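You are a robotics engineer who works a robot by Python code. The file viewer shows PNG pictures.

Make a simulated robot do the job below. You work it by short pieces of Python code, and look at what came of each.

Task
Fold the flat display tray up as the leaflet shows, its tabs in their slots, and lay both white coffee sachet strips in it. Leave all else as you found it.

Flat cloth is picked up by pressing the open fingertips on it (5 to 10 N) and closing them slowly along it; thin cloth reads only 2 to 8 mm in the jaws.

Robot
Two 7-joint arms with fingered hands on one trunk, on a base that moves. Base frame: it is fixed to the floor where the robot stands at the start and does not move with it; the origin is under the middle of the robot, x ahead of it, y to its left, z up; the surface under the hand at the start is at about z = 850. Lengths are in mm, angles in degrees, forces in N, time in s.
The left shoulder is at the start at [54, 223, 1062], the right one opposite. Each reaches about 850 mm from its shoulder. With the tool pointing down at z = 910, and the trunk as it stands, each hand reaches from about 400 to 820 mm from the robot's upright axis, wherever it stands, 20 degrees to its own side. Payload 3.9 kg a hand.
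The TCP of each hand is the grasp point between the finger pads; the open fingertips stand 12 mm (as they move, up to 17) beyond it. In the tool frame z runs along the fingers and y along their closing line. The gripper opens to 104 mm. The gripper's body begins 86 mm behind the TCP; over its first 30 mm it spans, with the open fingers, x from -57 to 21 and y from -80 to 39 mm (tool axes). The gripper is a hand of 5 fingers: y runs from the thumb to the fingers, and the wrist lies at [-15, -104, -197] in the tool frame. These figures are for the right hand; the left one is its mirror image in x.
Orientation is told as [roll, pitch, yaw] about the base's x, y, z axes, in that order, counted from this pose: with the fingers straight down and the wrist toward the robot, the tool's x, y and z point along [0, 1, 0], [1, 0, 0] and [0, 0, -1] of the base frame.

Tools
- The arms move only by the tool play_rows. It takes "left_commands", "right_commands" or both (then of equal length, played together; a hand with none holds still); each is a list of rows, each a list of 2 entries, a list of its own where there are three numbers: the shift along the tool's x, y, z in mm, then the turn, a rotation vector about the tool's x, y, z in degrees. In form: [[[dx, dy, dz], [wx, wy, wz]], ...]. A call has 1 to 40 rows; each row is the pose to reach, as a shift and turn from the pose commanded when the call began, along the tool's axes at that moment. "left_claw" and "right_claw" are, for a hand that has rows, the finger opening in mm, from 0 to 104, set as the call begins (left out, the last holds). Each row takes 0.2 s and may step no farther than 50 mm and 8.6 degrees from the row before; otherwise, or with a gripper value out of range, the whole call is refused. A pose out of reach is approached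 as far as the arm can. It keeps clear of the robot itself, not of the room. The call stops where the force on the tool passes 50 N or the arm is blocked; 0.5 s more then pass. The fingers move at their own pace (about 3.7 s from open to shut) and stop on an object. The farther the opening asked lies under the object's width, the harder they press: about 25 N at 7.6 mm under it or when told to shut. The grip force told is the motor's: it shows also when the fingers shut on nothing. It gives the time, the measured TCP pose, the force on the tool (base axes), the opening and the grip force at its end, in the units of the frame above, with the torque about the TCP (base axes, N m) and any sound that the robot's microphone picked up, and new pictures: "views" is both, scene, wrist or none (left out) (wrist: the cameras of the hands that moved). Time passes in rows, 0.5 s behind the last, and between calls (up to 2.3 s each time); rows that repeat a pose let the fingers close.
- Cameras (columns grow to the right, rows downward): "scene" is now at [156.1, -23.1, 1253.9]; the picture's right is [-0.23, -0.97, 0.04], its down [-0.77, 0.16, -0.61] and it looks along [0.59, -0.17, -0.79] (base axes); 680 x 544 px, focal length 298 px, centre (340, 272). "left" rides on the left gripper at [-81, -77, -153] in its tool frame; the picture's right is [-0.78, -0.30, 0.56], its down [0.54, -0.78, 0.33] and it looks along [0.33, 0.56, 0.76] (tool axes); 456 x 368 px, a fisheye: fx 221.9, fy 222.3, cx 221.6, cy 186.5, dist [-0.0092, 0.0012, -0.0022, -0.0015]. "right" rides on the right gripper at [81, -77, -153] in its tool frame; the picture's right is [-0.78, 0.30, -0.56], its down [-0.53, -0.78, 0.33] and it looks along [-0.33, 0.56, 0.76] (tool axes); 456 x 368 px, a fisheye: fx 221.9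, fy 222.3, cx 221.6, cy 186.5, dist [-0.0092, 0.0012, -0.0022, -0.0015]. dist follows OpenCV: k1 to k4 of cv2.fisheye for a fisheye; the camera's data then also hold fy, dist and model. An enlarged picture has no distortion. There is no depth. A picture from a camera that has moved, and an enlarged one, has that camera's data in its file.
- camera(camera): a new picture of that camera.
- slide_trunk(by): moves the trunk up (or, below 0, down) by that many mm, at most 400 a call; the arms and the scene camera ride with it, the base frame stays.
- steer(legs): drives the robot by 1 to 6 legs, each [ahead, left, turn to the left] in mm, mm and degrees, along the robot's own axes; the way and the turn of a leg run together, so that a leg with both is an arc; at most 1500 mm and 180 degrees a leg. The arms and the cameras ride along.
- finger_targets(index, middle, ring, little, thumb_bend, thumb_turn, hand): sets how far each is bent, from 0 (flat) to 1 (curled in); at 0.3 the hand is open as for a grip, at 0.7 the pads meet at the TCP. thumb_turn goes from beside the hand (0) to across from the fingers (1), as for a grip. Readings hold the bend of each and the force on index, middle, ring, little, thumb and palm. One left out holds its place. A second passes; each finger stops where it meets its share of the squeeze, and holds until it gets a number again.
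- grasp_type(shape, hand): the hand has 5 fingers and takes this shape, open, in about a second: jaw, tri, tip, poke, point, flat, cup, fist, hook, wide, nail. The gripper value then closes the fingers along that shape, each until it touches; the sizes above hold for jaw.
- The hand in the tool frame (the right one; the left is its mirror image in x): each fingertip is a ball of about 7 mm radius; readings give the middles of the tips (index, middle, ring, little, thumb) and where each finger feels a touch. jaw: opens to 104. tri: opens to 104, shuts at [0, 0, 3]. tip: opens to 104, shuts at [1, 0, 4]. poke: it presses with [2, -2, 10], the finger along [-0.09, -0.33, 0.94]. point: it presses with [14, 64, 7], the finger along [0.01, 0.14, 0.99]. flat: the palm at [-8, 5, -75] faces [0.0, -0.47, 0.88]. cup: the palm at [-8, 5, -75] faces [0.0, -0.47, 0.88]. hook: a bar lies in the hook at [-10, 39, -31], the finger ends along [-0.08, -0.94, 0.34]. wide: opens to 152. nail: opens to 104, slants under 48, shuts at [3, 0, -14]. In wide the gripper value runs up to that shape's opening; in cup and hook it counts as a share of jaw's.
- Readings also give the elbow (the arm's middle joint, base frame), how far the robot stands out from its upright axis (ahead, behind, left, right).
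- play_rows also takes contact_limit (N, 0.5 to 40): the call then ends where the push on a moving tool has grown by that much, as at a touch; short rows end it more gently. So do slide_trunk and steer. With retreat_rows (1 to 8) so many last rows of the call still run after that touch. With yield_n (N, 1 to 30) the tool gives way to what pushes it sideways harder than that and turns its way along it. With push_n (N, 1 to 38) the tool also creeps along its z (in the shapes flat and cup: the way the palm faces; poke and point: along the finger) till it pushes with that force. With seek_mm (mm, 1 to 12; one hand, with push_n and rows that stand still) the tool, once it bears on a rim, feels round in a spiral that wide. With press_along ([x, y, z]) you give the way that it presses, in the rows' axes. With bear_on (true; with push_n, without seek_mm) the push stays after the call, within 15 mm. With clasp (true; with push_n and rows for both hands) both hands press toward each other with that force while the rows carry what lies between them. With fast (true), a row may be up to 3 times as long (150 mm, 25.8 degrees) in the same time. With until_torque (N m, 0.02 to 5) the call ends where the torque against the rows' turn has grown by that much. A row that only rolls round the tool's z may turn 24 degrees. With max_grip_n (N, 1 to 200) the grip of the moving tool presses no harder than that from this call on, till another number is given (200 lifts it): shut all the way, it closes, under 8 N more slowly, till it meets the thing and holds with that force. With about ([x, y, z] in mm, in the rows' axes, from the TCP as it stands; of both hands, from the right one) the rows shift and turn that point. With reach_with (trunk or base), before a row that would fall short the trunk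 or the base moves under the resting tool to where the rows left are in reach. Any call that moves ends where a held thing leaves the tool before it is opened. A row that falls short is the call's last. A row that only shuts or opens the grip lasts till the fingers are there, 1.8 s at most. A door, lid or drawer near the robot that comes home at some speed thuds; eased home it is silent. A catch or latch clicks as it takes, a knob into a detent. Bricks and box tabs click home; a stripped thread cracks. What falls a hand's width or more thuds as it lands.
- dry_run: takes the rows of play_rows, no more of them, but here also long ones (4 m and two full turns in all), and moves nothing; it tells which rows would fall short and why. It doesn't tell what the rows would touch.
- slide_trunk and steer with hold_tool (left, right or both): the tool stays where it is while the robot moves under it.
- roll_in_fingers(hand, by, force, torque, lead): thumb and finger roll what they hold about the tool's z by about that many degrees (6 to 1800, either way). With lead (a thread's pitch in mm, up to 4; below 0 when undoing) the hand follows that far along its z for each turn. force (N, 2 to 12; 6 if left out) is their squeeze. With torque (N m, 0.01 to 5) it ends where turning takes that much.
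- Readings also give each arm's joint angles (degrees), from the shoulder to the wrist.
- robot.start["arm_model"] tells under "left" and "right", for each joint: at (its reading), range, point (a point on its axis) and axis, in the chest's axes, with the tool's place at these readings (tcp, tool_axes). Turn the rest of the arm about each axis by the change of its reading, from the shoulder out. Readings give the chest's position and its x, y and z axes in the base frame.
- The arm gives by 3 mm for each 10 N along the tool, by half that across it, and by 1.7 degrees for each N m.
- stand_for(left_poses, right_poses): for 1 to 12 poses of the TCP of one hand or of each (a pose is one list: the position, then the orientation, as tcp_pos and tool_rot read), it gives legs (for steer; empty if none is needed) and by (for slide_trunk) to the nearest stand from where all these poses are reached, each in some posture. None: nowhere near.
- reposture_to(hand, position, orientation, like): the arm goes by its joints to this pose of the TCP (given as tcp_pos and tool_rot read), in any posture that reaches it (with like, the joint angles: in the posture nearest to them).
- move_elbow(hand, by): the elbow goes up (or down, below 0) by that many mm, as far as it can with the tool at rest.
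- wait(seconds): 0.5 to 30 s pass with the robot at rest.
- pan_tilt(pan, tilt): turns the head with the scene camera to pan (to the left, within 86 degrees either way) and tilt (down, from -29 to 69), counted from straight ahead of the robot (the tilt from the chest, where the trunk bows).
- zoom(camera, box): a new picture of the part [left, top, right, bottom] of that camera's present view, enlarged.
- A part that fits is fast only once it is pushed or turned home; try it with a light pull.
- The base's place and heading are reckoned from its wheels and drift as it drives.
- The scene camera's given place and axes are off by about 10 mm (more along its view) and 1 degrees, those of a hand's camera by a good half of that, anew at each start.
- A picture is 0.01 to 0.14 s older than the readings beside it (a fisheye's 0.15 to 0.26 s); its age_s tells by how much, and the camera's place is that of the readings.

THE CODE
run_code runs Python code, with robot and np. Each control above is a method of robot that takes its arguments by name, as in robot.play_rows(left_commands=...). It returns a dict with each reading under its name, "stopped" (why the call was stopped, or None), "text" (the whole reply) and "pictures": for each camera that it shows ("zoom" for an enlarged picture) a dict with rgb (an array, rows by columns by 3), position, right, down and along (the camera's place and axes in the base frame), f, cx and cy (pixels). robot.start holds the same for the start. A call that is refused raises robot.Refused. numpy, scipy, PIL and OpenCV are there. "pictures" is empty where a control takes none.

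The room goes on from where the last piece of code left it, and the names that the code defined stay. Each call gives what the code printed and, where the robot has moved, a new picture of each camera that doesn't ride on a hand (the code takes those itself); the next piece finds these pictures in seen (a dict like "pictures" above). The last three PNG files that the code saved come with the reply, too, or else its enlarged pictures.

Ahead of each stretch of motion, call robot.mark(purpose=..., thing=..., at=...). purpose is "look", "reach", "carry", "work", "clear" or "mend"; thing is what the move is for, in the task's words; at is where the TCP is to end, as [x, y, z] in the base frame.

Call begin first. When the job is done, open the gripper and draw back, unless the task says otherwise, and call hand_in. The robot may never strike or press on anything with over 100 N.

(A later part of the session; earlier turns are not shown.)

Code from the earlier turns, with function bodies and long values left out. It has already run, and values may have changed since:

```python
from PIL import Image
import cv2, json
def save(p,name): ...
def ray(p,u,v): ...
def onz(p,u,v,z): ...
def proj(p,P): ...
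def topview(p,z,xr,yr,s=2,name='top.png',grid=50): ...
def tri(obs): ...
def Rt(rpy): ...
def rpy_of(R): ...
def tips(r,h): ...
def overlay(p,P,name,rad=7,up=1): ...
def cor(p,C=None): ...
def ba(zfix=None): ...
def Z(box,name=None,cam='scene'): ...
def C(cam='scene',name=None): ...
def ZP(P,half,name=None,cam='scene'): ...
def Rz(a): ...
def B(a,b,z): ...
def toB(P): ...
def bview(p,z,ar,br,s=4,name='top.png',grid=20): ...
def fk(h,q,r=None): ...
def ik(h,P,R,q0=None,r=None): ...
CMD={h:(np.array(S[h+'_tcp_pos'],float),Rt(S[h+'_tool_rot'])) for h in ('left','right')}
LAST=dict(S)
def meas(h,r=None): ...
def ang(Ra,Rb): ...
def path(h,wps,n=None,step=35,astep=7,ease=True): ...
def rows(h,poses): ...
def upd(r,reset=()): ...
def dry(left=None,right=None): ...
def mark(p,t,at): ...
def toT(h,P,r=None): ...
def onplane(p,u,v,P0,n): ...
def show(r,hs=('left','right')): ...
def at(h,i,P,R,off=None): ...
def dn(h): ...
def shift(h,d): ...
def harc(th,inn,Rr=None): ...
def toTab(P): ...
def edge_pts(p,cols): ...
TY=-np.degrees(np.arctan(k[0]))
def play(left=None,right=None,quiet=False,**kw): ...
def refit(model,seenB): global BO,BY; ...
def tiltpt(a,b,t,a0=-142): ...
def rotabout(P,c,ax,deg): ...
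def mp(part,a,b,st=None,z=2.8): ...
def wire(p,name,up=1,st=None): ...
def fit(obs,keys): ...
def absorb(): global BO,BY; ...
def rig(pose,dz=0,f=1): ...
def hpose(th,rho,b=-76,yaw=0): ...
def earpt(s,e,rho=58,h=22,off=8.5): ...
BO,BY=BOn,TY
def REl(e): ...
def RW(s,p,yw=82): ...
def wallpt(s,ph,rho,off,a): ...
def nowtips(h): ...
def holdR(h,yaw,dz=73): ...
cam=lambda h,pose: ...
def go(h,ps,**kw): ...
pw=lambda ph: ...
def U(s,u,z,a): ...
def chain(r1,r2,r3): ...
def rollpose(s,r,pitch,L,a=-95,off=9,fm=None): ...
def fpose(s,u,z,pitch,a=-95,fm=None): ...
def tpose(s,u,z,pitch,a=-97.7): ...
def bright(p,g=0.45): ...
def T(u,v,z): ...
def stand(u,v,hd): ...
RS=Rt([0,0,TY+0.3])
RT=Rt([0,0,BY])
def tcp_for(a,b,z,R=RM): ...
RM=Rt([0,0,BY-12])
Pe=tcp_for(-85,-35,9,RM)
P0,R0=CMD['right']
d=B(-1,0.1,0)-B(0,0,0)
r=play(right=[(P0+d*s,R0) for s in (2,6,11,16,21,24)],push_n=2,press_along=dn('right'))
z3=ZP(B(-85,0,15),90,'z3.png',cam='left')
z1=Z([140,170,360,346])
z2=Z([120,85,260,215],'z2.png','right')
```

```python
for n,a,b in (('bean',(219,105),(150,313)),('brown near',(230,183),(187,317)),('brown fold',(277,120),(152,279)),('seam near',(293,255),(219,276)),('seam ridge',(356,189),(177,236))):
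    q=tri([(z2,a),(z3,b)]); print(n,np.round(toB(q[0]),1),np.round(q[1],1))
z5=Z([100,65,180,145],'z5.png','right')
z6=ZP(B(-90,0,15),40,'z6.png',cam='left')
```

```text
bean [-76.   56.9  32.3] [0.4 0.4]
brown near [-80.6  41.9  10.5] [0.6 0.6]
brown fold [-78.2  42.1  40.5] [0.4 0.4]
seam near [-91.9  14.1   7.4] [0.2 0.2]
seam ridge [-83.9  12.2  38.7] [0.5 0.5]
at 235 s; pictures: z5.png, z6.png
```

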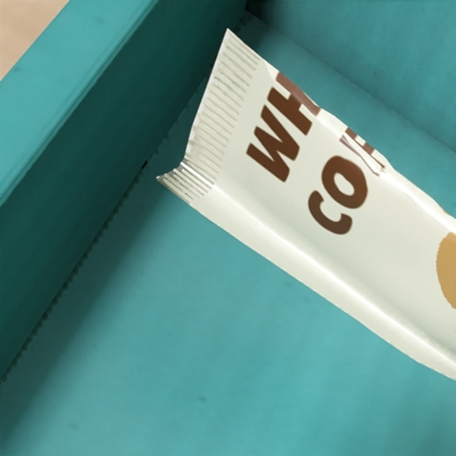

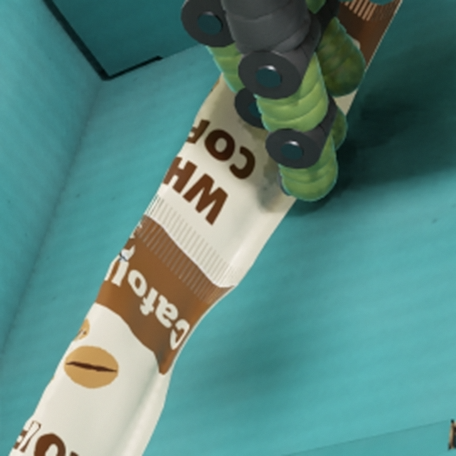

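```python
P0,R0=CMD['right']
R1=Rt([0,1.5,BY-12])
P1=P0+[0,0,1.0]
mark('mend','white coffee sachet strip',P1)
r=play(right=path('right',[(P1,R1)],n=9,ease=False),right_claw=42,max_grip_n=12,push_n=2.5,press_along=dn('right'))
print(np.round([toB(t) for t in tips(r,'right')],1))
z2=Z([110,70,320,260],'z2.png','right')
z3=ZP(B(-105,0,15),90,'z3.png',cam='left'); wire(z3,'w3.png')
```

```text
t 237.3 stopped None {'right_touch': [[10.1, 28.7, 11.7], [-8.1, 25.9, 11.8], None, None, None]}
  left B [-181.1  287.   150.3] rot [0.1, -15.0, -52.8] err [-1.9  0.2 -0.4] F [0.4, -0.5, -0.5] gap 72.1 ff [0.0, 0.1, 0.0, 0.0, 0.1, 0.0] idx [-168.5  246.   157.2] th [-198.7  324.3  136.9]
  right B [-164.   -11.9   16.4] rot [0.0, 1.4, -12.2] err [ 1.5 -0.8  1. ] F [-1.3, 1.4, 3.8] gap 41.9 ff [2.7, 1.4, 0.0, 0.1, 0.0, 0.1] idx [-136.   -18.3   11.9] th [-191.4   -0.4   14.3]
[[-136.   -18.3   11.9]
 [-143.3  -32.9   11.6]
 [-148.9  -49.5   16.1]
 [-152.4  -63.7   28. ]
 [-191.4   -0.4   14.3]]
at 237 s; pictures: scene, z2.png, z3.png, w3.png
```

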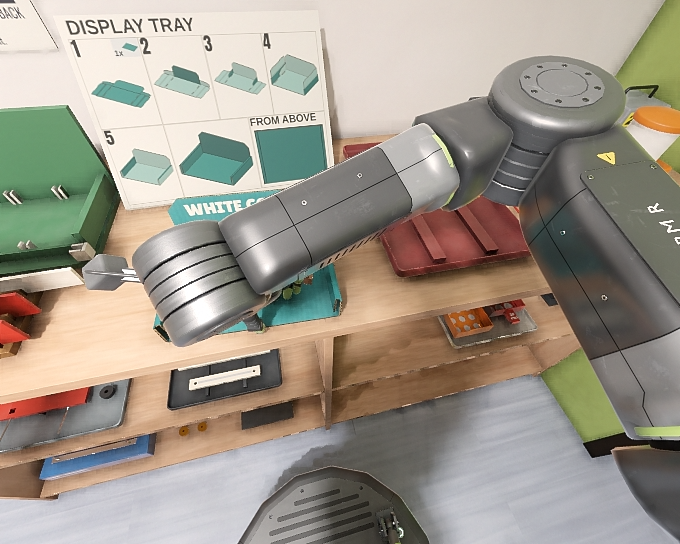

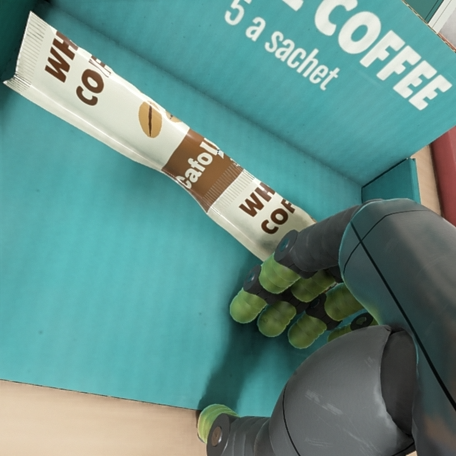

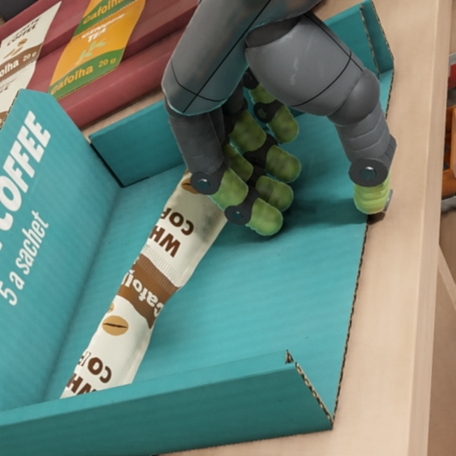

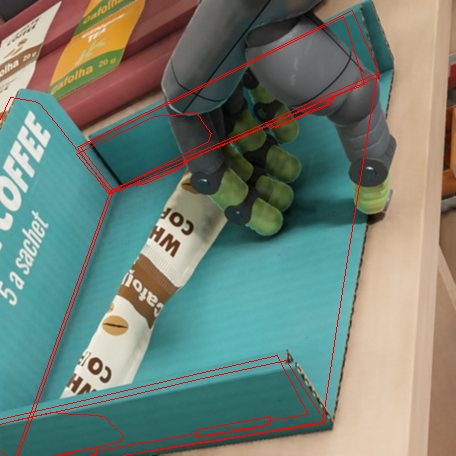

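```python
import types
used=set()
for k_,v_ in list(globals().items()):
    if isinstance(v_,types.FunctionType) and v_.__module__==Rt.__module__:
        used|={(n_) for n_ in v_.__code__.co_names if n_ in globals() and not callable(globals()[n_]) and not isinstance(globals()[n_],types.ModuleType)}
print(sorted(used))
R0=np.array([[0,1,0],[1,0,0],[0,0,-1.]])
print(rpy_of(CMD['right'][1]), LAST['right_tool_rot'])
print(np.round([toB(t) for t in tips(r,'right')],1))
z2=Z([170,110,310,230],'z2.png','right')
z3=ZP(B(-95,0,15),60,'z3.png',cam='left')
```

```text
['AM', 'BO', 'BY', 'CAL', 'CMD', 'FM', 'H0', 'HZ', 'LAST', 'OBS', 'POLY', 'R0', 'S', 'ST', 'TY', 'UE', 'c', 'd', 'off', 'robot', 'x']
[ -0.2   1.3 -12.5] [0.0, 1.4, -12.2]
[[-135.4  -15.2   11.8]
 [-141.2  -30.6   11.4]
 [-145.   -47.6   15.9]
 [-146.8  -62.2   27.7]
 [-192.5   -3.4   14.4]]
at 237 s; pictures: z2.png, z3.png
```

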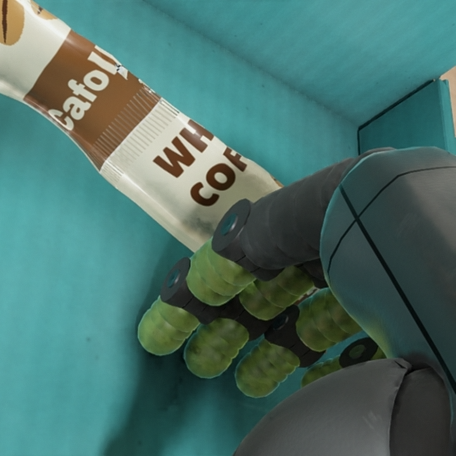

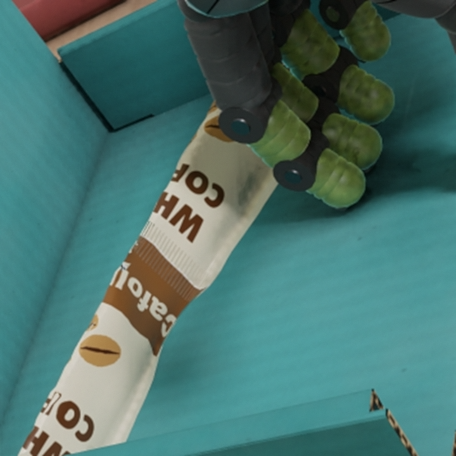

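```python
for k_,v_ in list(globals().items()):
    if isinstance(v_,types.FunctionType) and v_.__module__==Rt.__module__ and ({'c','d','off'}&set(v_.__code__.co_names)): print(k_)
for n_,a_,b_ in (('seam near',(101,171),(199,291)),('seam ridge',(163,98),(141,236)),('ridge COF',(246,158),(183,163)),('C',(192,200),(222,195)),('brown near',(23,98),(157,355)),('brown fold',(71,29),(104,299))):
    q=tri([(z2,a_),(z3,b_)]); print(n_,np.round(toB(q[0]),1),np.round(q[1],1))
print(np.round(toB(onz(z3,277,185,855)),1))
z1=Z([250,240,350,320],'z1.png')
z5=Z([120,70,220,160],'z5.png','right')
```

```text
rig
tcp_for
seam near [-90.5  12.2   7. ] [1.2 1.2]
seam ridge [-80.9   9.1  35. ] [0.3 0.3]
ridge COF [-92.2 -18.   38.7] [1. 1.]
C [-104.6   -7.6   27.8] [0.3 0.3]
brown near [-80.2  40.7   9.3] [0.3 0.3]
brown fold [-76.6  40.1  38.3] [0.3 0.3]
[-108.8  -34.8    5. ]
at 237 s; pictures: z1.png, z5.png
```

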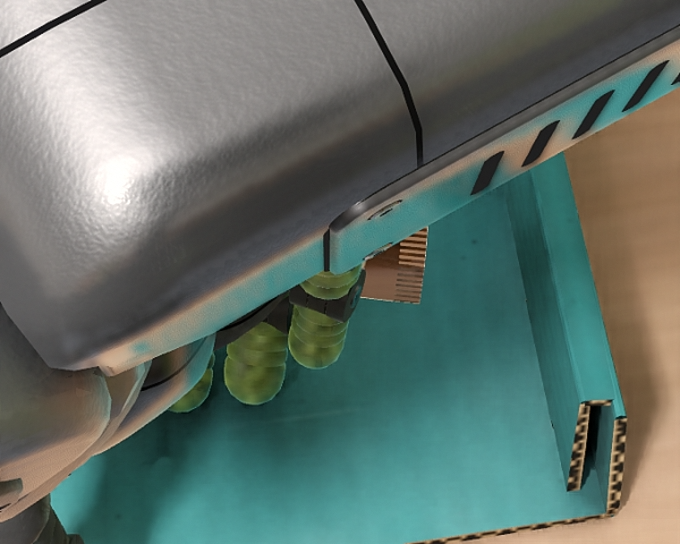

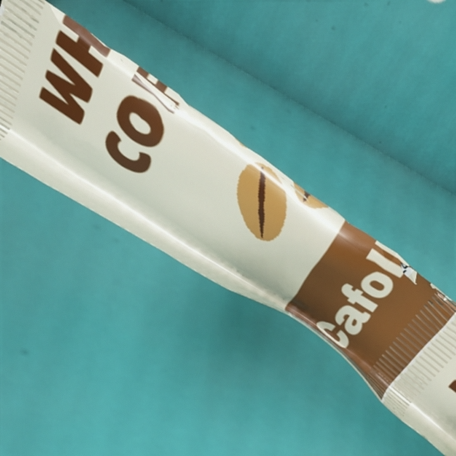

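```python
off=np.array([-10.5,27.,4.5])
Ra=Rt([0,0,-11]); Rb=Rt([0,0,BY-9]); Rc=Rt([0,0,BY-1])
Pe=tcp_for(-62,-32,15.5,Rc)
mark('mend','white coffee sachet strip',Pe)
r=play(right=path('right',[(tcp_for(-133,-31,15.5,Ra),Ra),(tcp_for(-98,-32,15.5,Rb),Rb),(Pe,Rc)],step=9),contact_limit=6)
print(np.round([toB(t) for t in tips(r,'right')],1))
z2=Z([90,90,320,290],'z2.png','right')
z3=ZP(B(-70,0,15),90,'z3.png',cam='left')
```

```text
t 241.0 stopped None {}
  left B [-180.8  286.8  150.5] rot [0.1, -15.0, -52.8] err [-1.6  0.  -0.2] F [-0.4, 0.6, 1.1] gap 72.1 ff [0.0, 0.0, 0.0, 0.0, 0.0, 0.0] idx [-163.8  247.4  157.5] th [-202.5  321.8  137.2]
  right B [-86.5 -20.7  18.2] rot [0.1, 0.4, 4.7] err [ 2.3  0.5 -1.8] F [0.0, 0.3, -0.3] gap 41.1 ff [0.0, 0.0, 0.0, 0.1, 0.0, 0.0] idx [-58.3 -15.3  13.2] th [-116.2  -20.8   15.7]
[[ -58.3  -15.3   13.2]
 [ -59.1  -31.9   13.7]
 [ -57.9  -49.3   18.1]
 [ -55.7  -63.8   30. ]
 [-116.2  -20.8   15.7]]
at 241 s; pictures: scene, z2.png, z3.png
```

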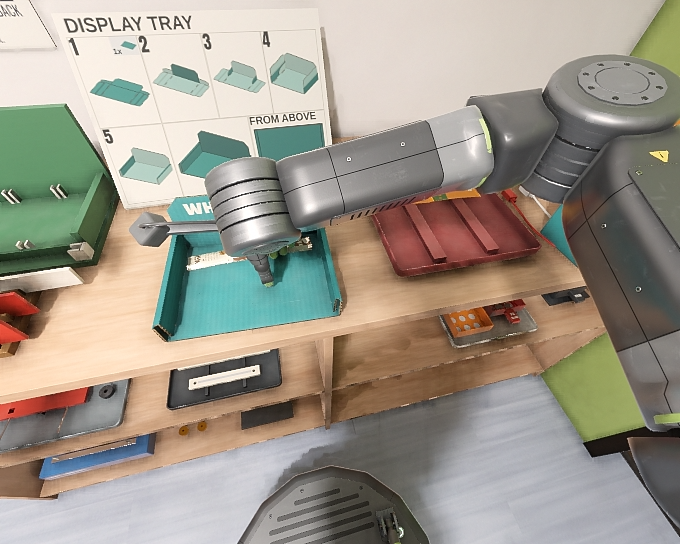

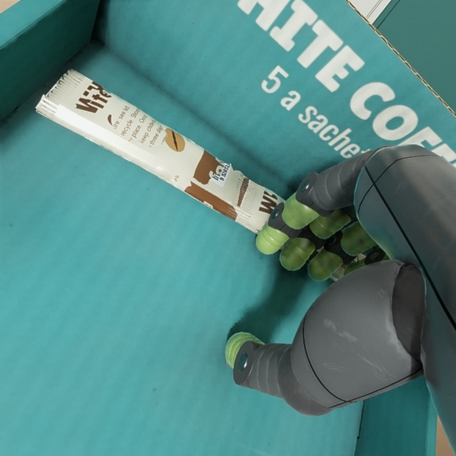

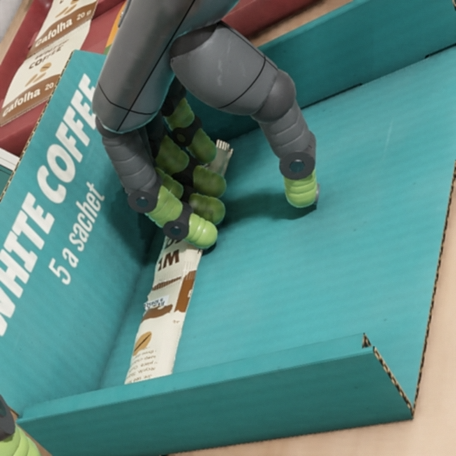

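```python
ps_=C('scene')
for n_,uv,z in (('box front-left foot',(455,150),850),('box top-left',(468,97),1000),('box top-left b',(468,97),970)):
    print(n_,np.round(toTab(onz(ps_,uv[0],uv[1],z))))
RF=Rt([0,0,TY+1])
wps=[(B(-100,-26,62),Rc),(B(-92,-110,100),RT),(T(640,-490,955),RS),(T(770,-552,935),RF),(T(810,-559,900),RF)]
psF=path('right',wps,step=34)
print(len(psF)); dry(right=psF+[(T(810,-559,866),RF)])
print(np.round([toB(p[0]) for p in psF]))
```

```text
box front-left foot [ 855. -717.  850.]
box top-left [ 797. -661. 1000.]
box top-left b [ 868. -712.  970.]
17
every row is in reach
right fingertips at the last pose, as now bent (base frame): [[900.0, -448.0, 858.0], [902.0, -464.0, 859.0], [905.0, -481.0, 863.0], [909.0, -495.0, 875.0], [844.0, -461.0, 860.0]]
[[ -95.  -22.   39.]
 [-100.  -28.   66.]
 [ -99.  -54.   85.]
 [ -95.  -92.   97.]
 [ -89. -124.  101.]
 [ -78. -156.  102.]
 [ -64. -189.  103.]
 [ -46. -221.  104.]
 [ -26. -251.  105.]
 [  -4. -275.  105.]
 [  20. -294.  105.]
 [  49. -311.  103.]
 [  81. -327.   98.]
 [ 114. -339.   92.]
 [ 144. -347.   84.]
 [ 169. -351.   64.]
 [ 182. -353.   50.]]
at 241 s; pictures: scene
```

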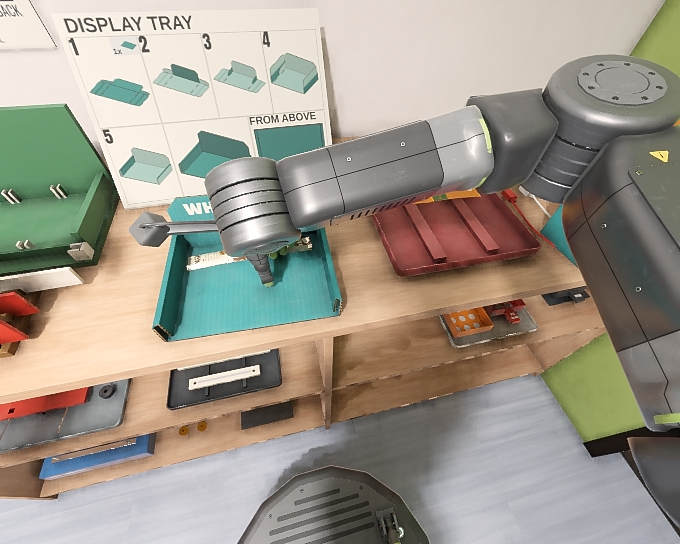

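```python
mark('reach','white coffee sachet strip',T(810,-559,900))
r=play(right=psF,right_claw=92)
print(np.round([toTab(t) for t in tips(r,'right')],1))
z0=Z([140,170,360,346],'z0.png')
z1=Z([345,125,465,221],'z1.png')
z2=Z([90,120,320,320],'z2.png','right')
```

```text
t 244.9 stopped None {}
  left B [-181.   286.5  150.8] rot [0.1, -14.9, -52.8] err [-1.8 -0.3  0.1] F [0.6, 0.5, 0.4] gap 72.1 ff [0.1, 0.0, 0.0, 0.0, 0.0, 0.0] idx [-164.   247.1  157.7] th [-202.8  321.6  137.5]
  right B [ 182.6 -351.8   48. ] rot [0.1, 0.2, 7.8] err [ 1.   0.9 -2. ] F [0.6, 0.2, -0.1] gap 92.6 ff [0.1, 0.1, 0.1, 0.0, 0.0, 0.0] idx [ 234.9 -343.6   43.9] th [ 128.3 -354.4   45. ]
[[ 863.6 -551.1  893.9]
 [ 864.7 -568.   893.3]
 [ 865.2 -585.2  897.6]
 [ 864.  -600.5  913.8]
 [ 756.8 -559.7  895. ]]
at 245 s; pictures: scene, z0.png, z1.png, z2.png
```

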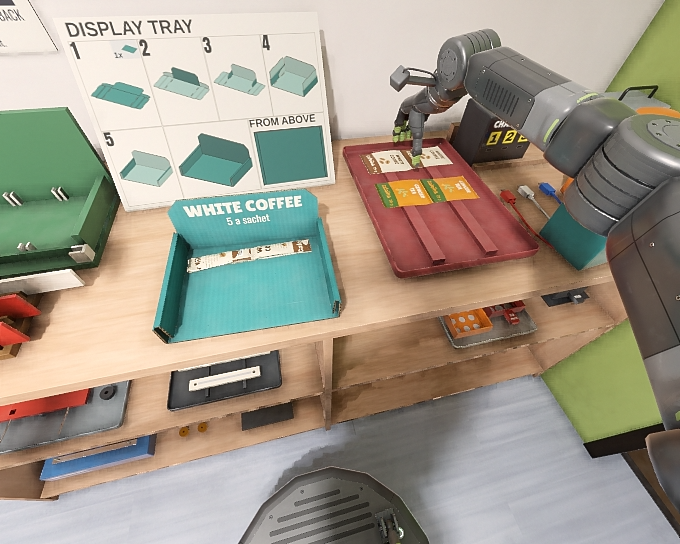

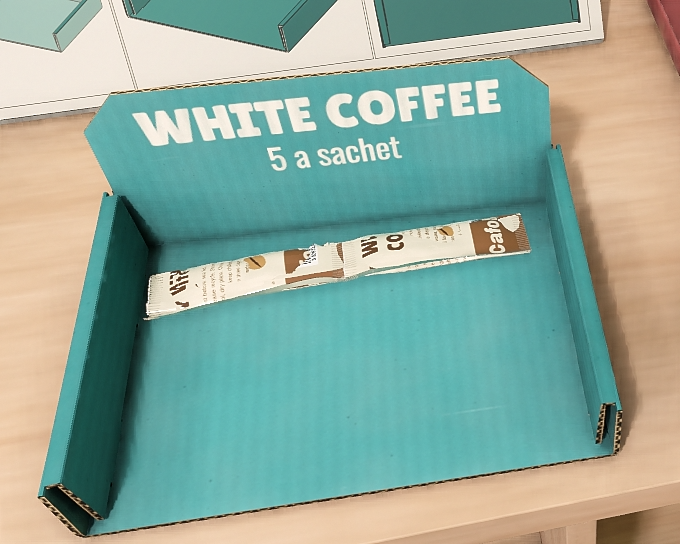

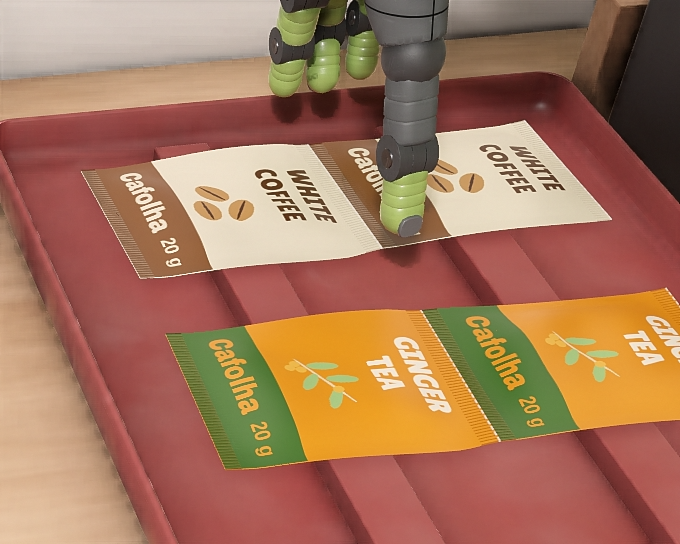

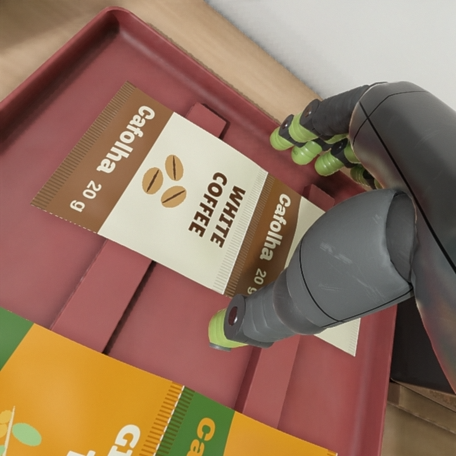

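```python
for n_,a_,b_ in (('far left',(81,172),(126,81)),('near left',(140,279),(30,204)),('far seam',(309,145),(268,173)),('near seam',(383,248),(223,295)),('near right',(611,219),(355,356)),('rail end L',(154,147),(198,102)),('rail end R',(207,143),(228,121)),('ginger far seam',(421,310),(185,386))):
    q=tri([(z1,a_),(z2,b_)]); print(n_,np.round(toTab(q[0]),1),np.round(q[1],1),np.round(toTab(onz(z1,*a_,868.5)),1),np.round(toTab(onz(z2,*b_,868.5)),1))
print('rim top',toTab(onz(z1,240,99,870)),toTab(onz(z2,240,95,870)),'floor edge',toTab(onz(z1,240,130,854)),toTab(onz(z2,235,113,854)))
overlay(z2,tips(r,'right'),'o2.png',up=2); overlay(z1,tips(r,'right'),'o1.png')
```

```text
far left [ 848.5 -460.3  870.2] [0.5 0.5] [ 850.7 -461.5  868.5] [ 850.  -459.6  868.5]
near left [ 770.3 -462.1  869.5] [0.5 0.5] [ 771.3 -463.   868.5] [ 770.7 -461.5  868.5]
far seam [ 851.2 -561.9  870.3] [0.6 0.6] [ 854.2 -564.1  868.5] [ 852.4 -562.   868.5]
near seam [ 772.  -563.5  869.8] [0.8 0.8] [ 774.1 -565.5  868.5] [ 772.4 -563.3  868.5]
near right [ 774.7 -665.3  869.6] [0.5 0.5] [ 776.8 -667.3  868.5] [ 774.9 -665.8  868.5]
rail end L [ 868.7 -499.4  865.9] [0.1 0.1] [ 864.4 -497.7  868.5] [ 866.8 -499.2  868.5]
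rail end R [ 870.7 -523.3  864.5] [0.8 0.8] [ 863.5 -521.1  868.5] [ 868.3 -521.8  868.5]
ginger far seam [ 729.8 -562.1  869.5] [0.7 0.7] [ 731.3 -563.8  868.5] [ 729.9 -561.8  868.5]
rim top [ 893.9 -546.3  870. ] [ 891.  -520.4  870. ] floor edge [ 896.4 -549.8  854. ] [ 888.2 -526.9  854. ]
at 245 s; pictures: o2.png, o1.png
```

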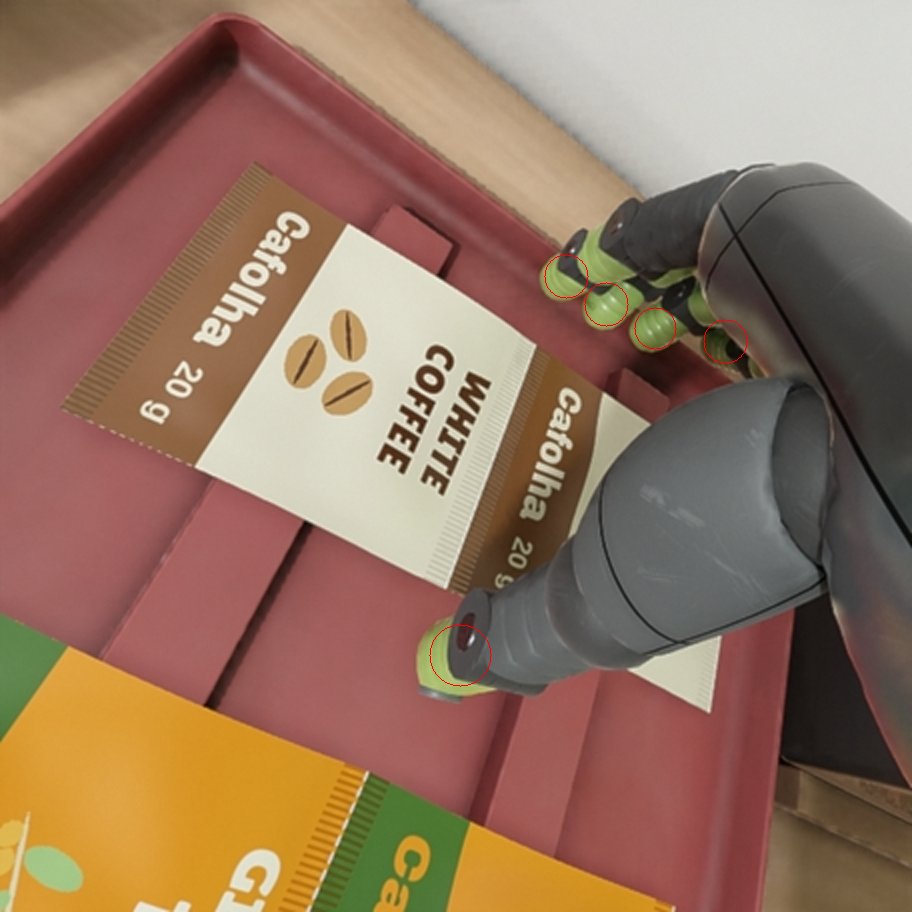

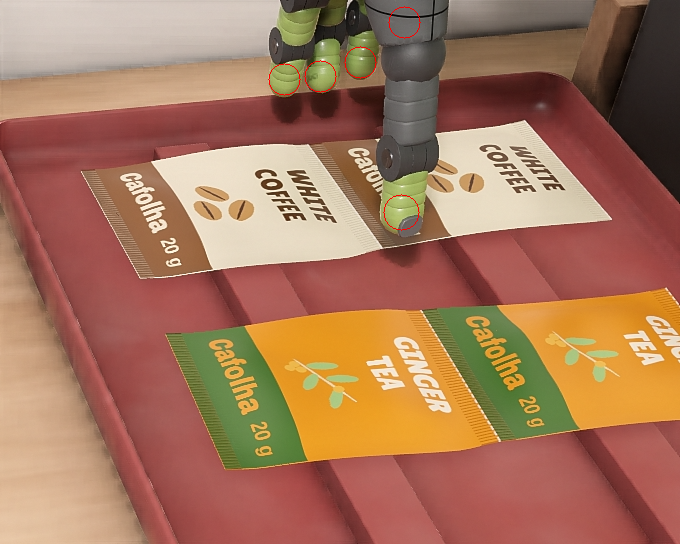

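```python
Pe=T(810.5,-557.5,868.3)
mark('reach','white coffee sachet strip',Pe)
r=play(right=path('right',[(Pe,RF)],n=6),contact_limit=2.5)
print(np.round([toTab(t) for t in tips(r,'right')],1))
Pg=CMD['right'][0].copy()
if toTab(tips(r,'right')[1])[2]<865:
    r=play(right=[(Pg+[0,0,0.3],RF)]*4,right_claw=64,max_grip_n=6)
    print(np.round([toTab(t) for t in tips(r,'right')],1), r['right_grasp_force'])
z1=Z([345,125,465,221],'z1.png')
z2=Z([90,100,320,300],'z2.png','right')
```

```text
t 246.7 stopped None {}
  left B [-180.6  286.6  150.5] rot [0.1, -14.9, -52.8] err [-1.4 -0.2 -0.2] F [-0.1, -0.2, -0.5] gap 72.1 ff [0.0, 0.0, 0.0, 0.0, 0.0, 0.0] idx [-163.6  247.2  157.4] th [-202.4  321.6  137.2]
  right B [ 184.  -349.6   16.5] rot [0.1, 0.1, 7.8] err [ 1.8  1.7 -1.8] F [-0.4, -0.6, 0.4] gap 92.6 ff [0.0, 0.3, 0.0, 0.0, 0.0, 0.1] idx [ 236.3 -341.4   12.5] th [ 129.8 -352.2   13.4]
[[ 865.  -549.   862.5]
 [ 866.2 -565.9  861.9]
 [ 866.7 -583.1  866.2]
 [ 865.5 -598.3  882.4]
 [ 758.2 -557.5  863.4]]
t 248.8 stopped None {'left_mean force': [0.09, 0.12, 0.32], 'right_mean force': [-0.07, -0.1, 0.81], 'right_touch': [[9.7, 35.9, 12.2], None, None, None, None]}
  left B [-180.7  286.6  150.5] rot [0.1, -14.9, -52.8] err [-1.5 -0.2 -0.2] F [-0.7, -0.1, 0.1] gap 72.1 ff [0.0, 0.1, 0.1, 0.0, 0.1, 0.1] idx [-163.7  247.2  157.4] th [-202.5  321.6  137.2]
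  right B [ 183.9 -349.7   16.6] rot [0.1, 0.1, 7.8] err [ 1.7  1.6 -2. ] F [0.9, -1.2, 1.6] gap 51.6 ff [0.9, 0.0, 0.1, 0.1, 0.0, 0.0] idx [ 216.7 -342.6   12.9] th [ 150.6 -349.6   13.6]
[[ 845.4 -549.7  862.9]
 [ 843.4 -566.7  863. ]
 [ 839.5 -583.4  865.2]
 [ 842.1 -599.2  878.8]
 [ 779.1 -555.4  863.6]] 1.0
at 249 s; pictures: scene, z1.png, z2.png
```

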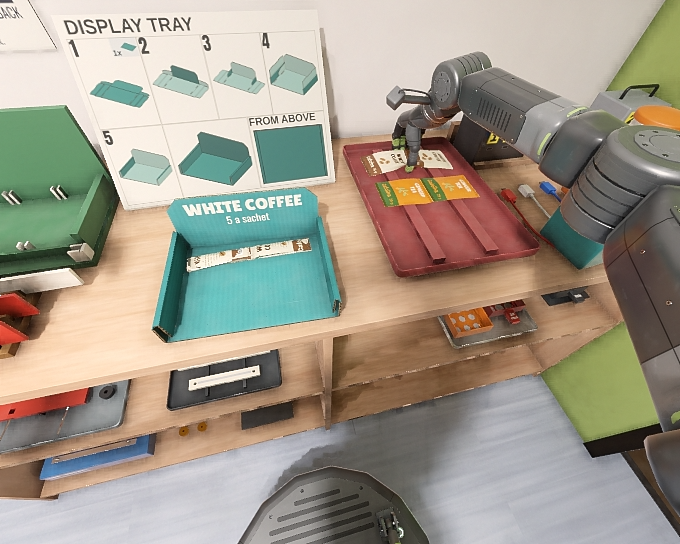

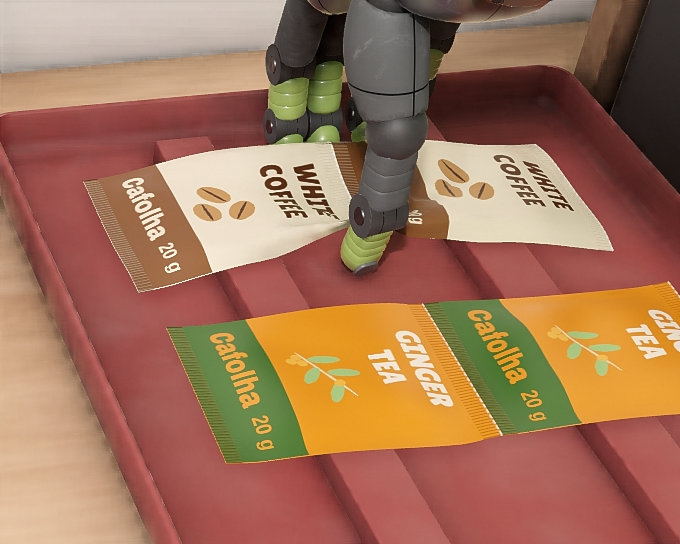

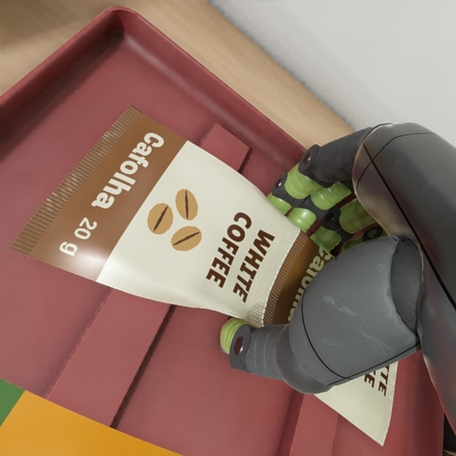

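```python
Pg=CMD['right'][0].copy()
mark('carry','white coffee sachet strip',Pg+[0,0,45])
r=play(right=[(Pg+[0,0,z],RF) for z in (4,12,23,35,45)])
print(np.round([toTab(t) for t in tips(r,'right')],1), r['right_grasp_force'])
z1=Z([345,115,475,219],'z1.png')
z2=Z([90,100,320,300],'z2.png','right')
```

```text
t 250.3 stopped None {}
  left B [-180.7  286.6  150.5] rot [0.1, -14.9, -52.8] err [-1.5 -0.2 -0.2] F [0.0, -0.3, 0.2] gap 72.1 ff [0.0, 0.0, 0.0, 0.1, 0.0, 0.1] idx [-163.7  247.2  157.4] th [-202.5  321.6  137.2]
  right B [ 184.3 -350.5   62.4] rot [0.1, 0.2, 7.8] err [ 2.2  0.8 -1.2] F [1.0, 0.6, -0.4] gap 46.3 ff [0.0, 0.0, 0.1, 0.0, 0.0, 0.0] idx [ 214.4 -343.4   58.1] th [ 151.7 -351.6   60.1]
[[ 843.  -550.5  908.1]
 [ 841.2 -567.4  908. ]
 [ 837.  -584.4  911.1]
 [ 839.6 -599.7  923.6]
 [ 780.2 -557.4  910.1]] 0.8
at 250 s; pictures: scene, z1.png, z2.png
```

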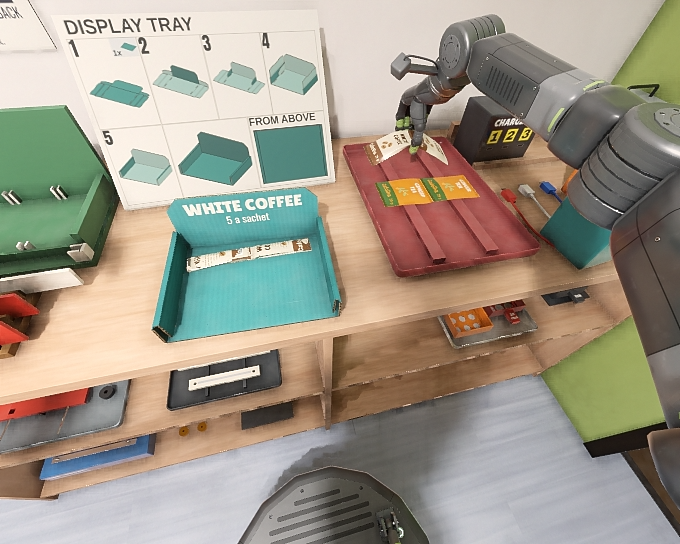

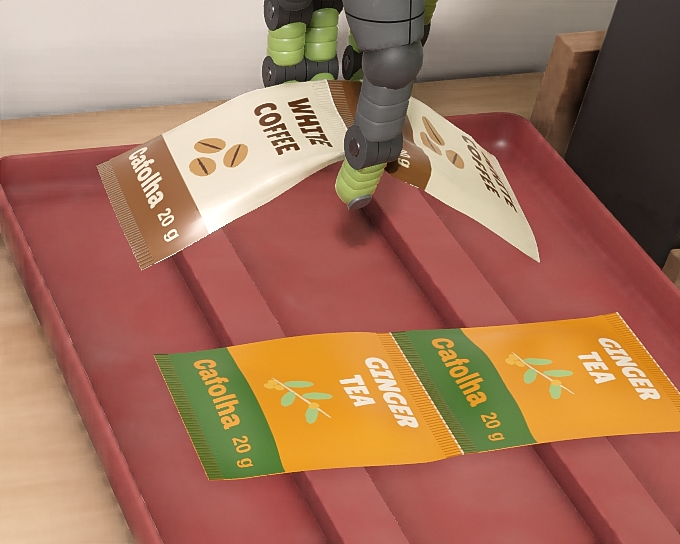

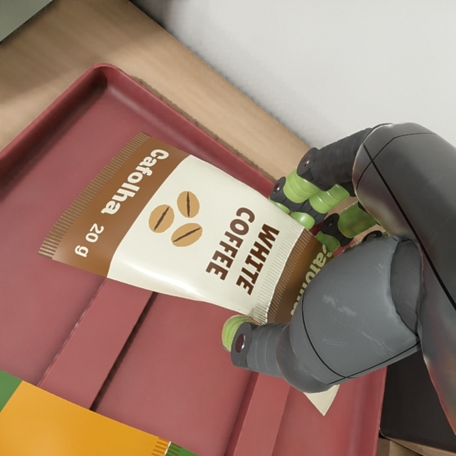

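```python
RT=Rt([0,0,BY])
Pe=B(-122,5,72)
mark('carry','white coffee sachet strip',Pe)
ps2=path('right',[(T(795,-553,950),RF),(T(690,-505,975),RF),(B(-85,-190,130),RT),(B(-120,-25,120),RT),(Pe,RT)],step=26)
print(len(ps2))
r=play(right=ps2)
print(np.round([toB(t) for t in tips(r,'right')],1), r['right_grasp_force'])
z1=Z([140,170,360,346],'z1.png')
z2=C('right','z2.png')
z3=ZP(B(-110,0,45),110,'z3.png',cam='left')
```

```text
23
t 255.6 stopped None {}
  left B [-180.5  286.7  150.4] rot [0.1, -15.0, -52.8] err [-1.3  0.  -0.3] F [0.5, 0.8, 0.0] gap 72.1 ff [0.0, 0.0, 0.0, 0.1, 0.0, 0.0] idx [-163.5  247.4  157.4] th [-202.2  321.8  137.1]
  right B [-121.4    6.6   71.6] rot [-0.1, 0.3, 5.8] err [ 0.4  1.7 -0.4] F [-0.4, -0.2, -0.3] gap 39.2 ff [0.0, 0.0, 0.0, 0.0, 0.1, 0.0] idx [-95.5  12.2  67.8] th [-150.     7.1   69.3]
[[ -95.5   12.2   67.8]
 [ -97.7   -4.7   68. ]
 [-100.8  -22.    71.5]
 [ -98.3  -36.6   83.4]
 [-150.     7.1   69.3]] 0.3
at 256 s; pictures: scene, z1.png, z2.png, z3.png
```

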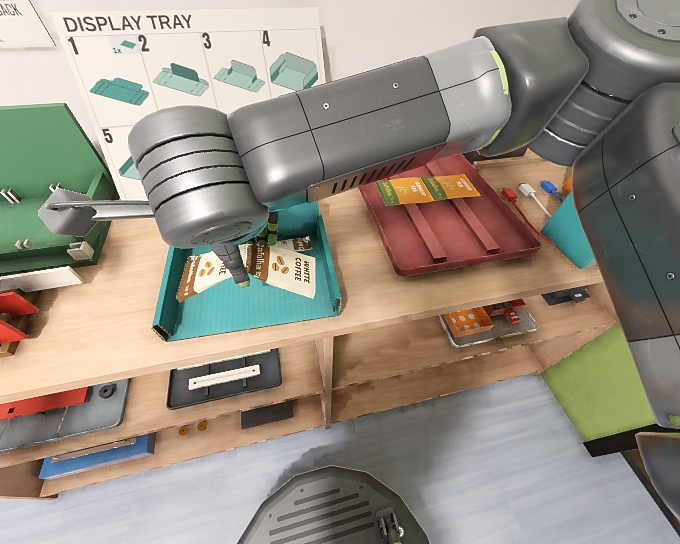

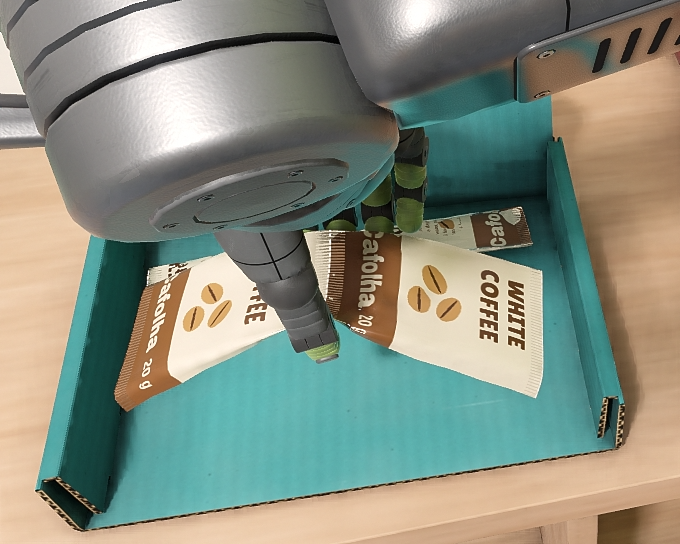

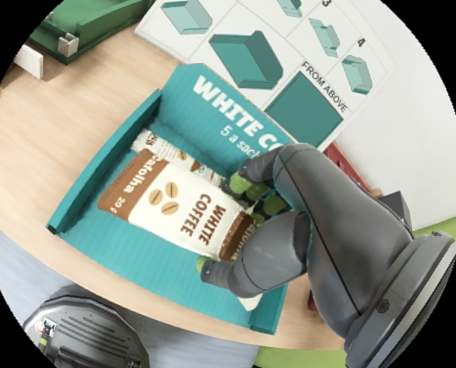

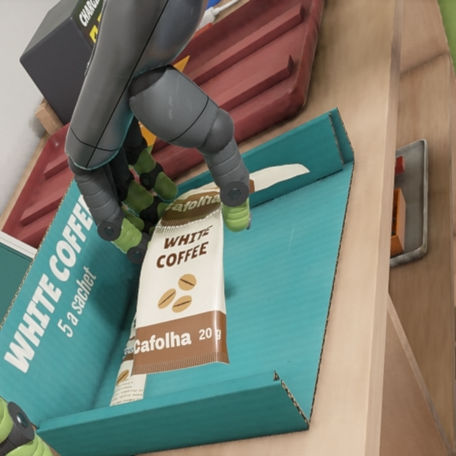

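```python
cs={}
for n_,a_,b_ in (('LN',(128,411),(228,362)),('LF',(145,287),(131,374)),('RN',(535,397),(309,170))):
    q=tri([(z1,a_),(z3,b_)]); cs[n_]=toB(q[0]); print(n_,np.round(cs[n_],1),np.round(q[1],1))
db=float(np.clip(1-(cs['LN'][1]+cs['RN'][1])/2,-7,7))
Pe=B(-118,5+db,19.5); print(db)
mark('carry','white coffee sachet strip',Pe)
ps3=path('right',[(Pe,RT)],n=5)+[(Pe+[0,0,z],RT) for z in (0,0.3,0.6,1.0)]
r=go('right',ps3,right_claw=92,max_grip_n=200)
print(np.round([toB(t) for t in tips(r,'right')],1), r['right_grasp_force'])
z1=Z([140,170,360,346],'z1.png')
z2=C('right','z2.png')
z3=ZP(B(-110,0,20),90,'z3.png',cam='left')
```

```text
LN [-149.1   94.7   38.1] [0.1 0.1]
LF [-83.2  91.3  45.7] [0.3 0.3]
RN [-171.6  -82.4   30.6] [0.8 0.8]
-5.179817439258464
t 258.2 stopped None {}
  left B [-180.8  286.8  150.3] rot [0.0, -15.0, -52.8] err [-1.6  0.  -0.4] F [-0.2, 0.3, 0.3] gap 72.1 ff [0.0, 0.0, 0.0, 0.0, 0.0, 0.0] idx [-163.8  247.4  157.3] th [-202.5  321.8  137. ]
  right B [-116.7    0.3   19.6] rot [0.1, 0.2, 5.9] err [ 1.3  0.6 -0.9] F [-0.3, 0.8, 0.3] gap 89.5 ff [0.1, 0.0, 0.0, 0.0, 0.0, 0.0] idx [-64.5   6.6  15.2] th [-170.3    0.4   17.4]
[[ -64.5    6.6   15.2]
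 [ -63.8  -10.5   15.4]
 [ -61.8  -27.2   17.9]
 [ -66.   -41.6   34.1]
 [-170.3    0.4   17.4]] 0.2
at 258 s; pictures: scene, z1.png, z2.png, z3.png
```

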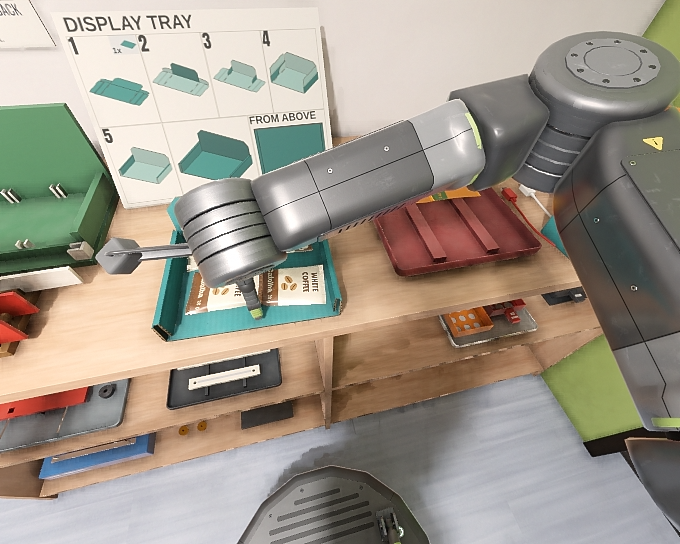

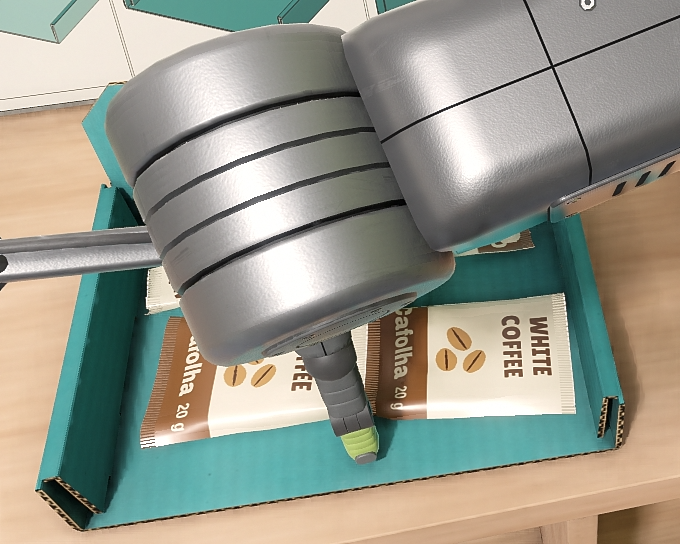

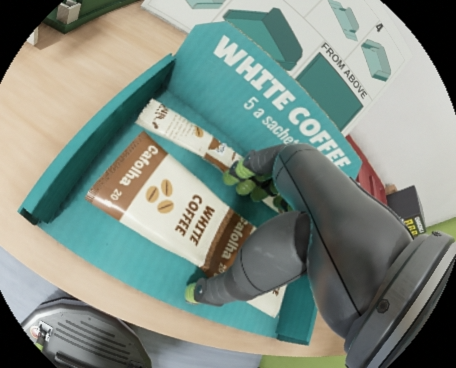

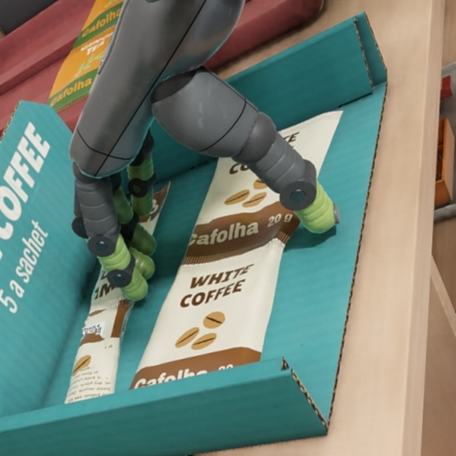

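```python
Rq=Rt([0,-15,BY+20]); Pe=B(-185,-270,150)
mark('clear','white coffee sachet strip',Pe)
r=play(right=path('right',[(B(-119,-2,65),RT),(B(-135,-70,115),Rt([0,-6,BY+4])),(Pe,Rq)],step=34))
z1=Z([140,170,360,346],'z1.png')
z2=Z([180,222,320,290],'z2.png')
z3=ZP(B(-90,0,20),110,'z3.png',cam='left')
```

```text
SHORT right [10.2 42.  -1.5]
t 261.8 stopped None {'right hand out of reach, approached as far as the arm can': 'row 10 (row 10: joint 4 at its end (1 is at the shoulder); short by 25.0 mm and 2.0 degrees)'}
  left B [-180.5  285.6  149.9] rot [0.1, -15.0, -52.8] err [-1.2 -1.1 -0.8] F [0.1, -0.9, -0.3] gap 72.1 ff [0.0, 0.0, 0.0, 0.0, 0.0, 0.0] idx [-163.5  246.3  156.9] th [-202.2  320.7  136.6]
  right B [-170.7 -229.2  148.5] rot [0.3, -12.8, 22.4] err [0. 0. 0.] F [-0.4, 0.8, -0.2] gap 92.0 ff [0.0, 0.0, 0.0, 0.0, 0.0, 0.0] idx [-121.7 -208.3  155.3] th [-220.4 -243.8  134.3]
at 262 s; pictures: scene, z1.png, z2.png, z3.png
```

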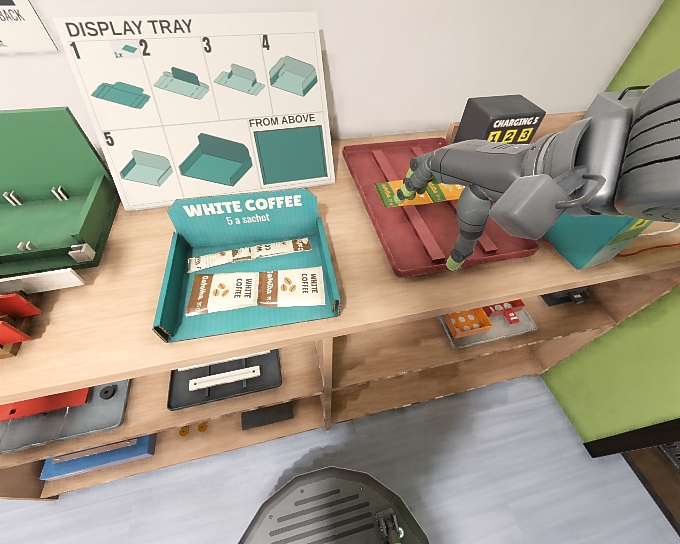

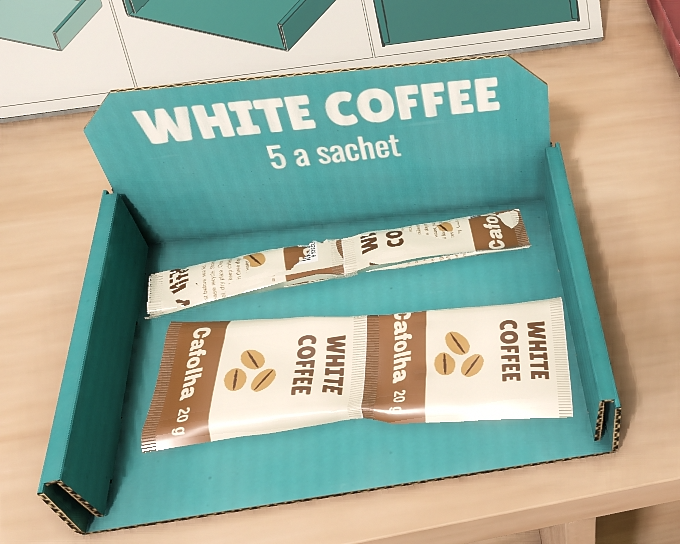

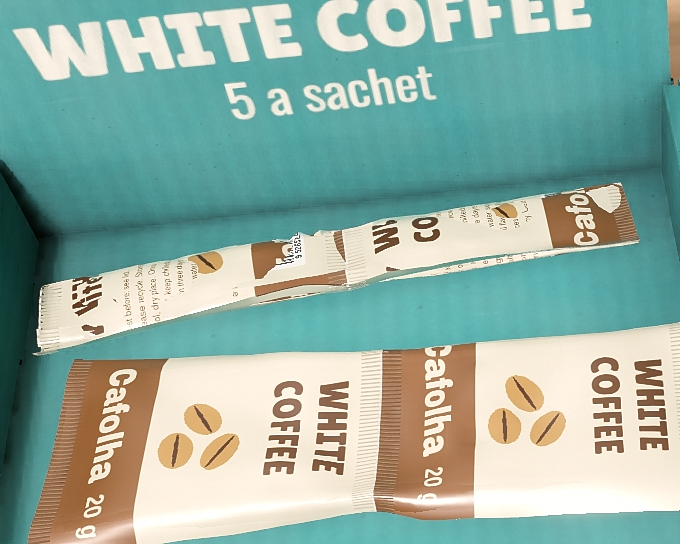

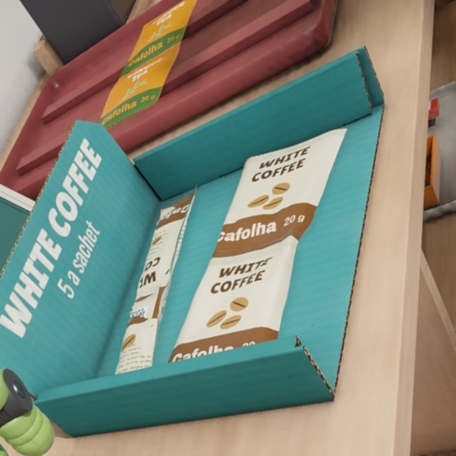

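```python
za=Z([228,238,278,278]); zb=Z([145,270,225,345]); zc=Z([290,250,360,322]); zd=ZP(B(-90,-113,15),70,cam='left')
ims=[cv2.resize(z_['rgb'],(560,460)) for z_ in (za,zd,zb,zc)]
Image.fromarray(np.vstack([np.hstack(ims[:2]),np.hstack(ims[2:])])).save('chk.png')
Image.fromarray(robot.start['pictures']['scene']['rgb']).save('start.png')
zr=C('right','r.png')
```

```text
at 262 s; pictures: chk.png, start.png, r.png
```

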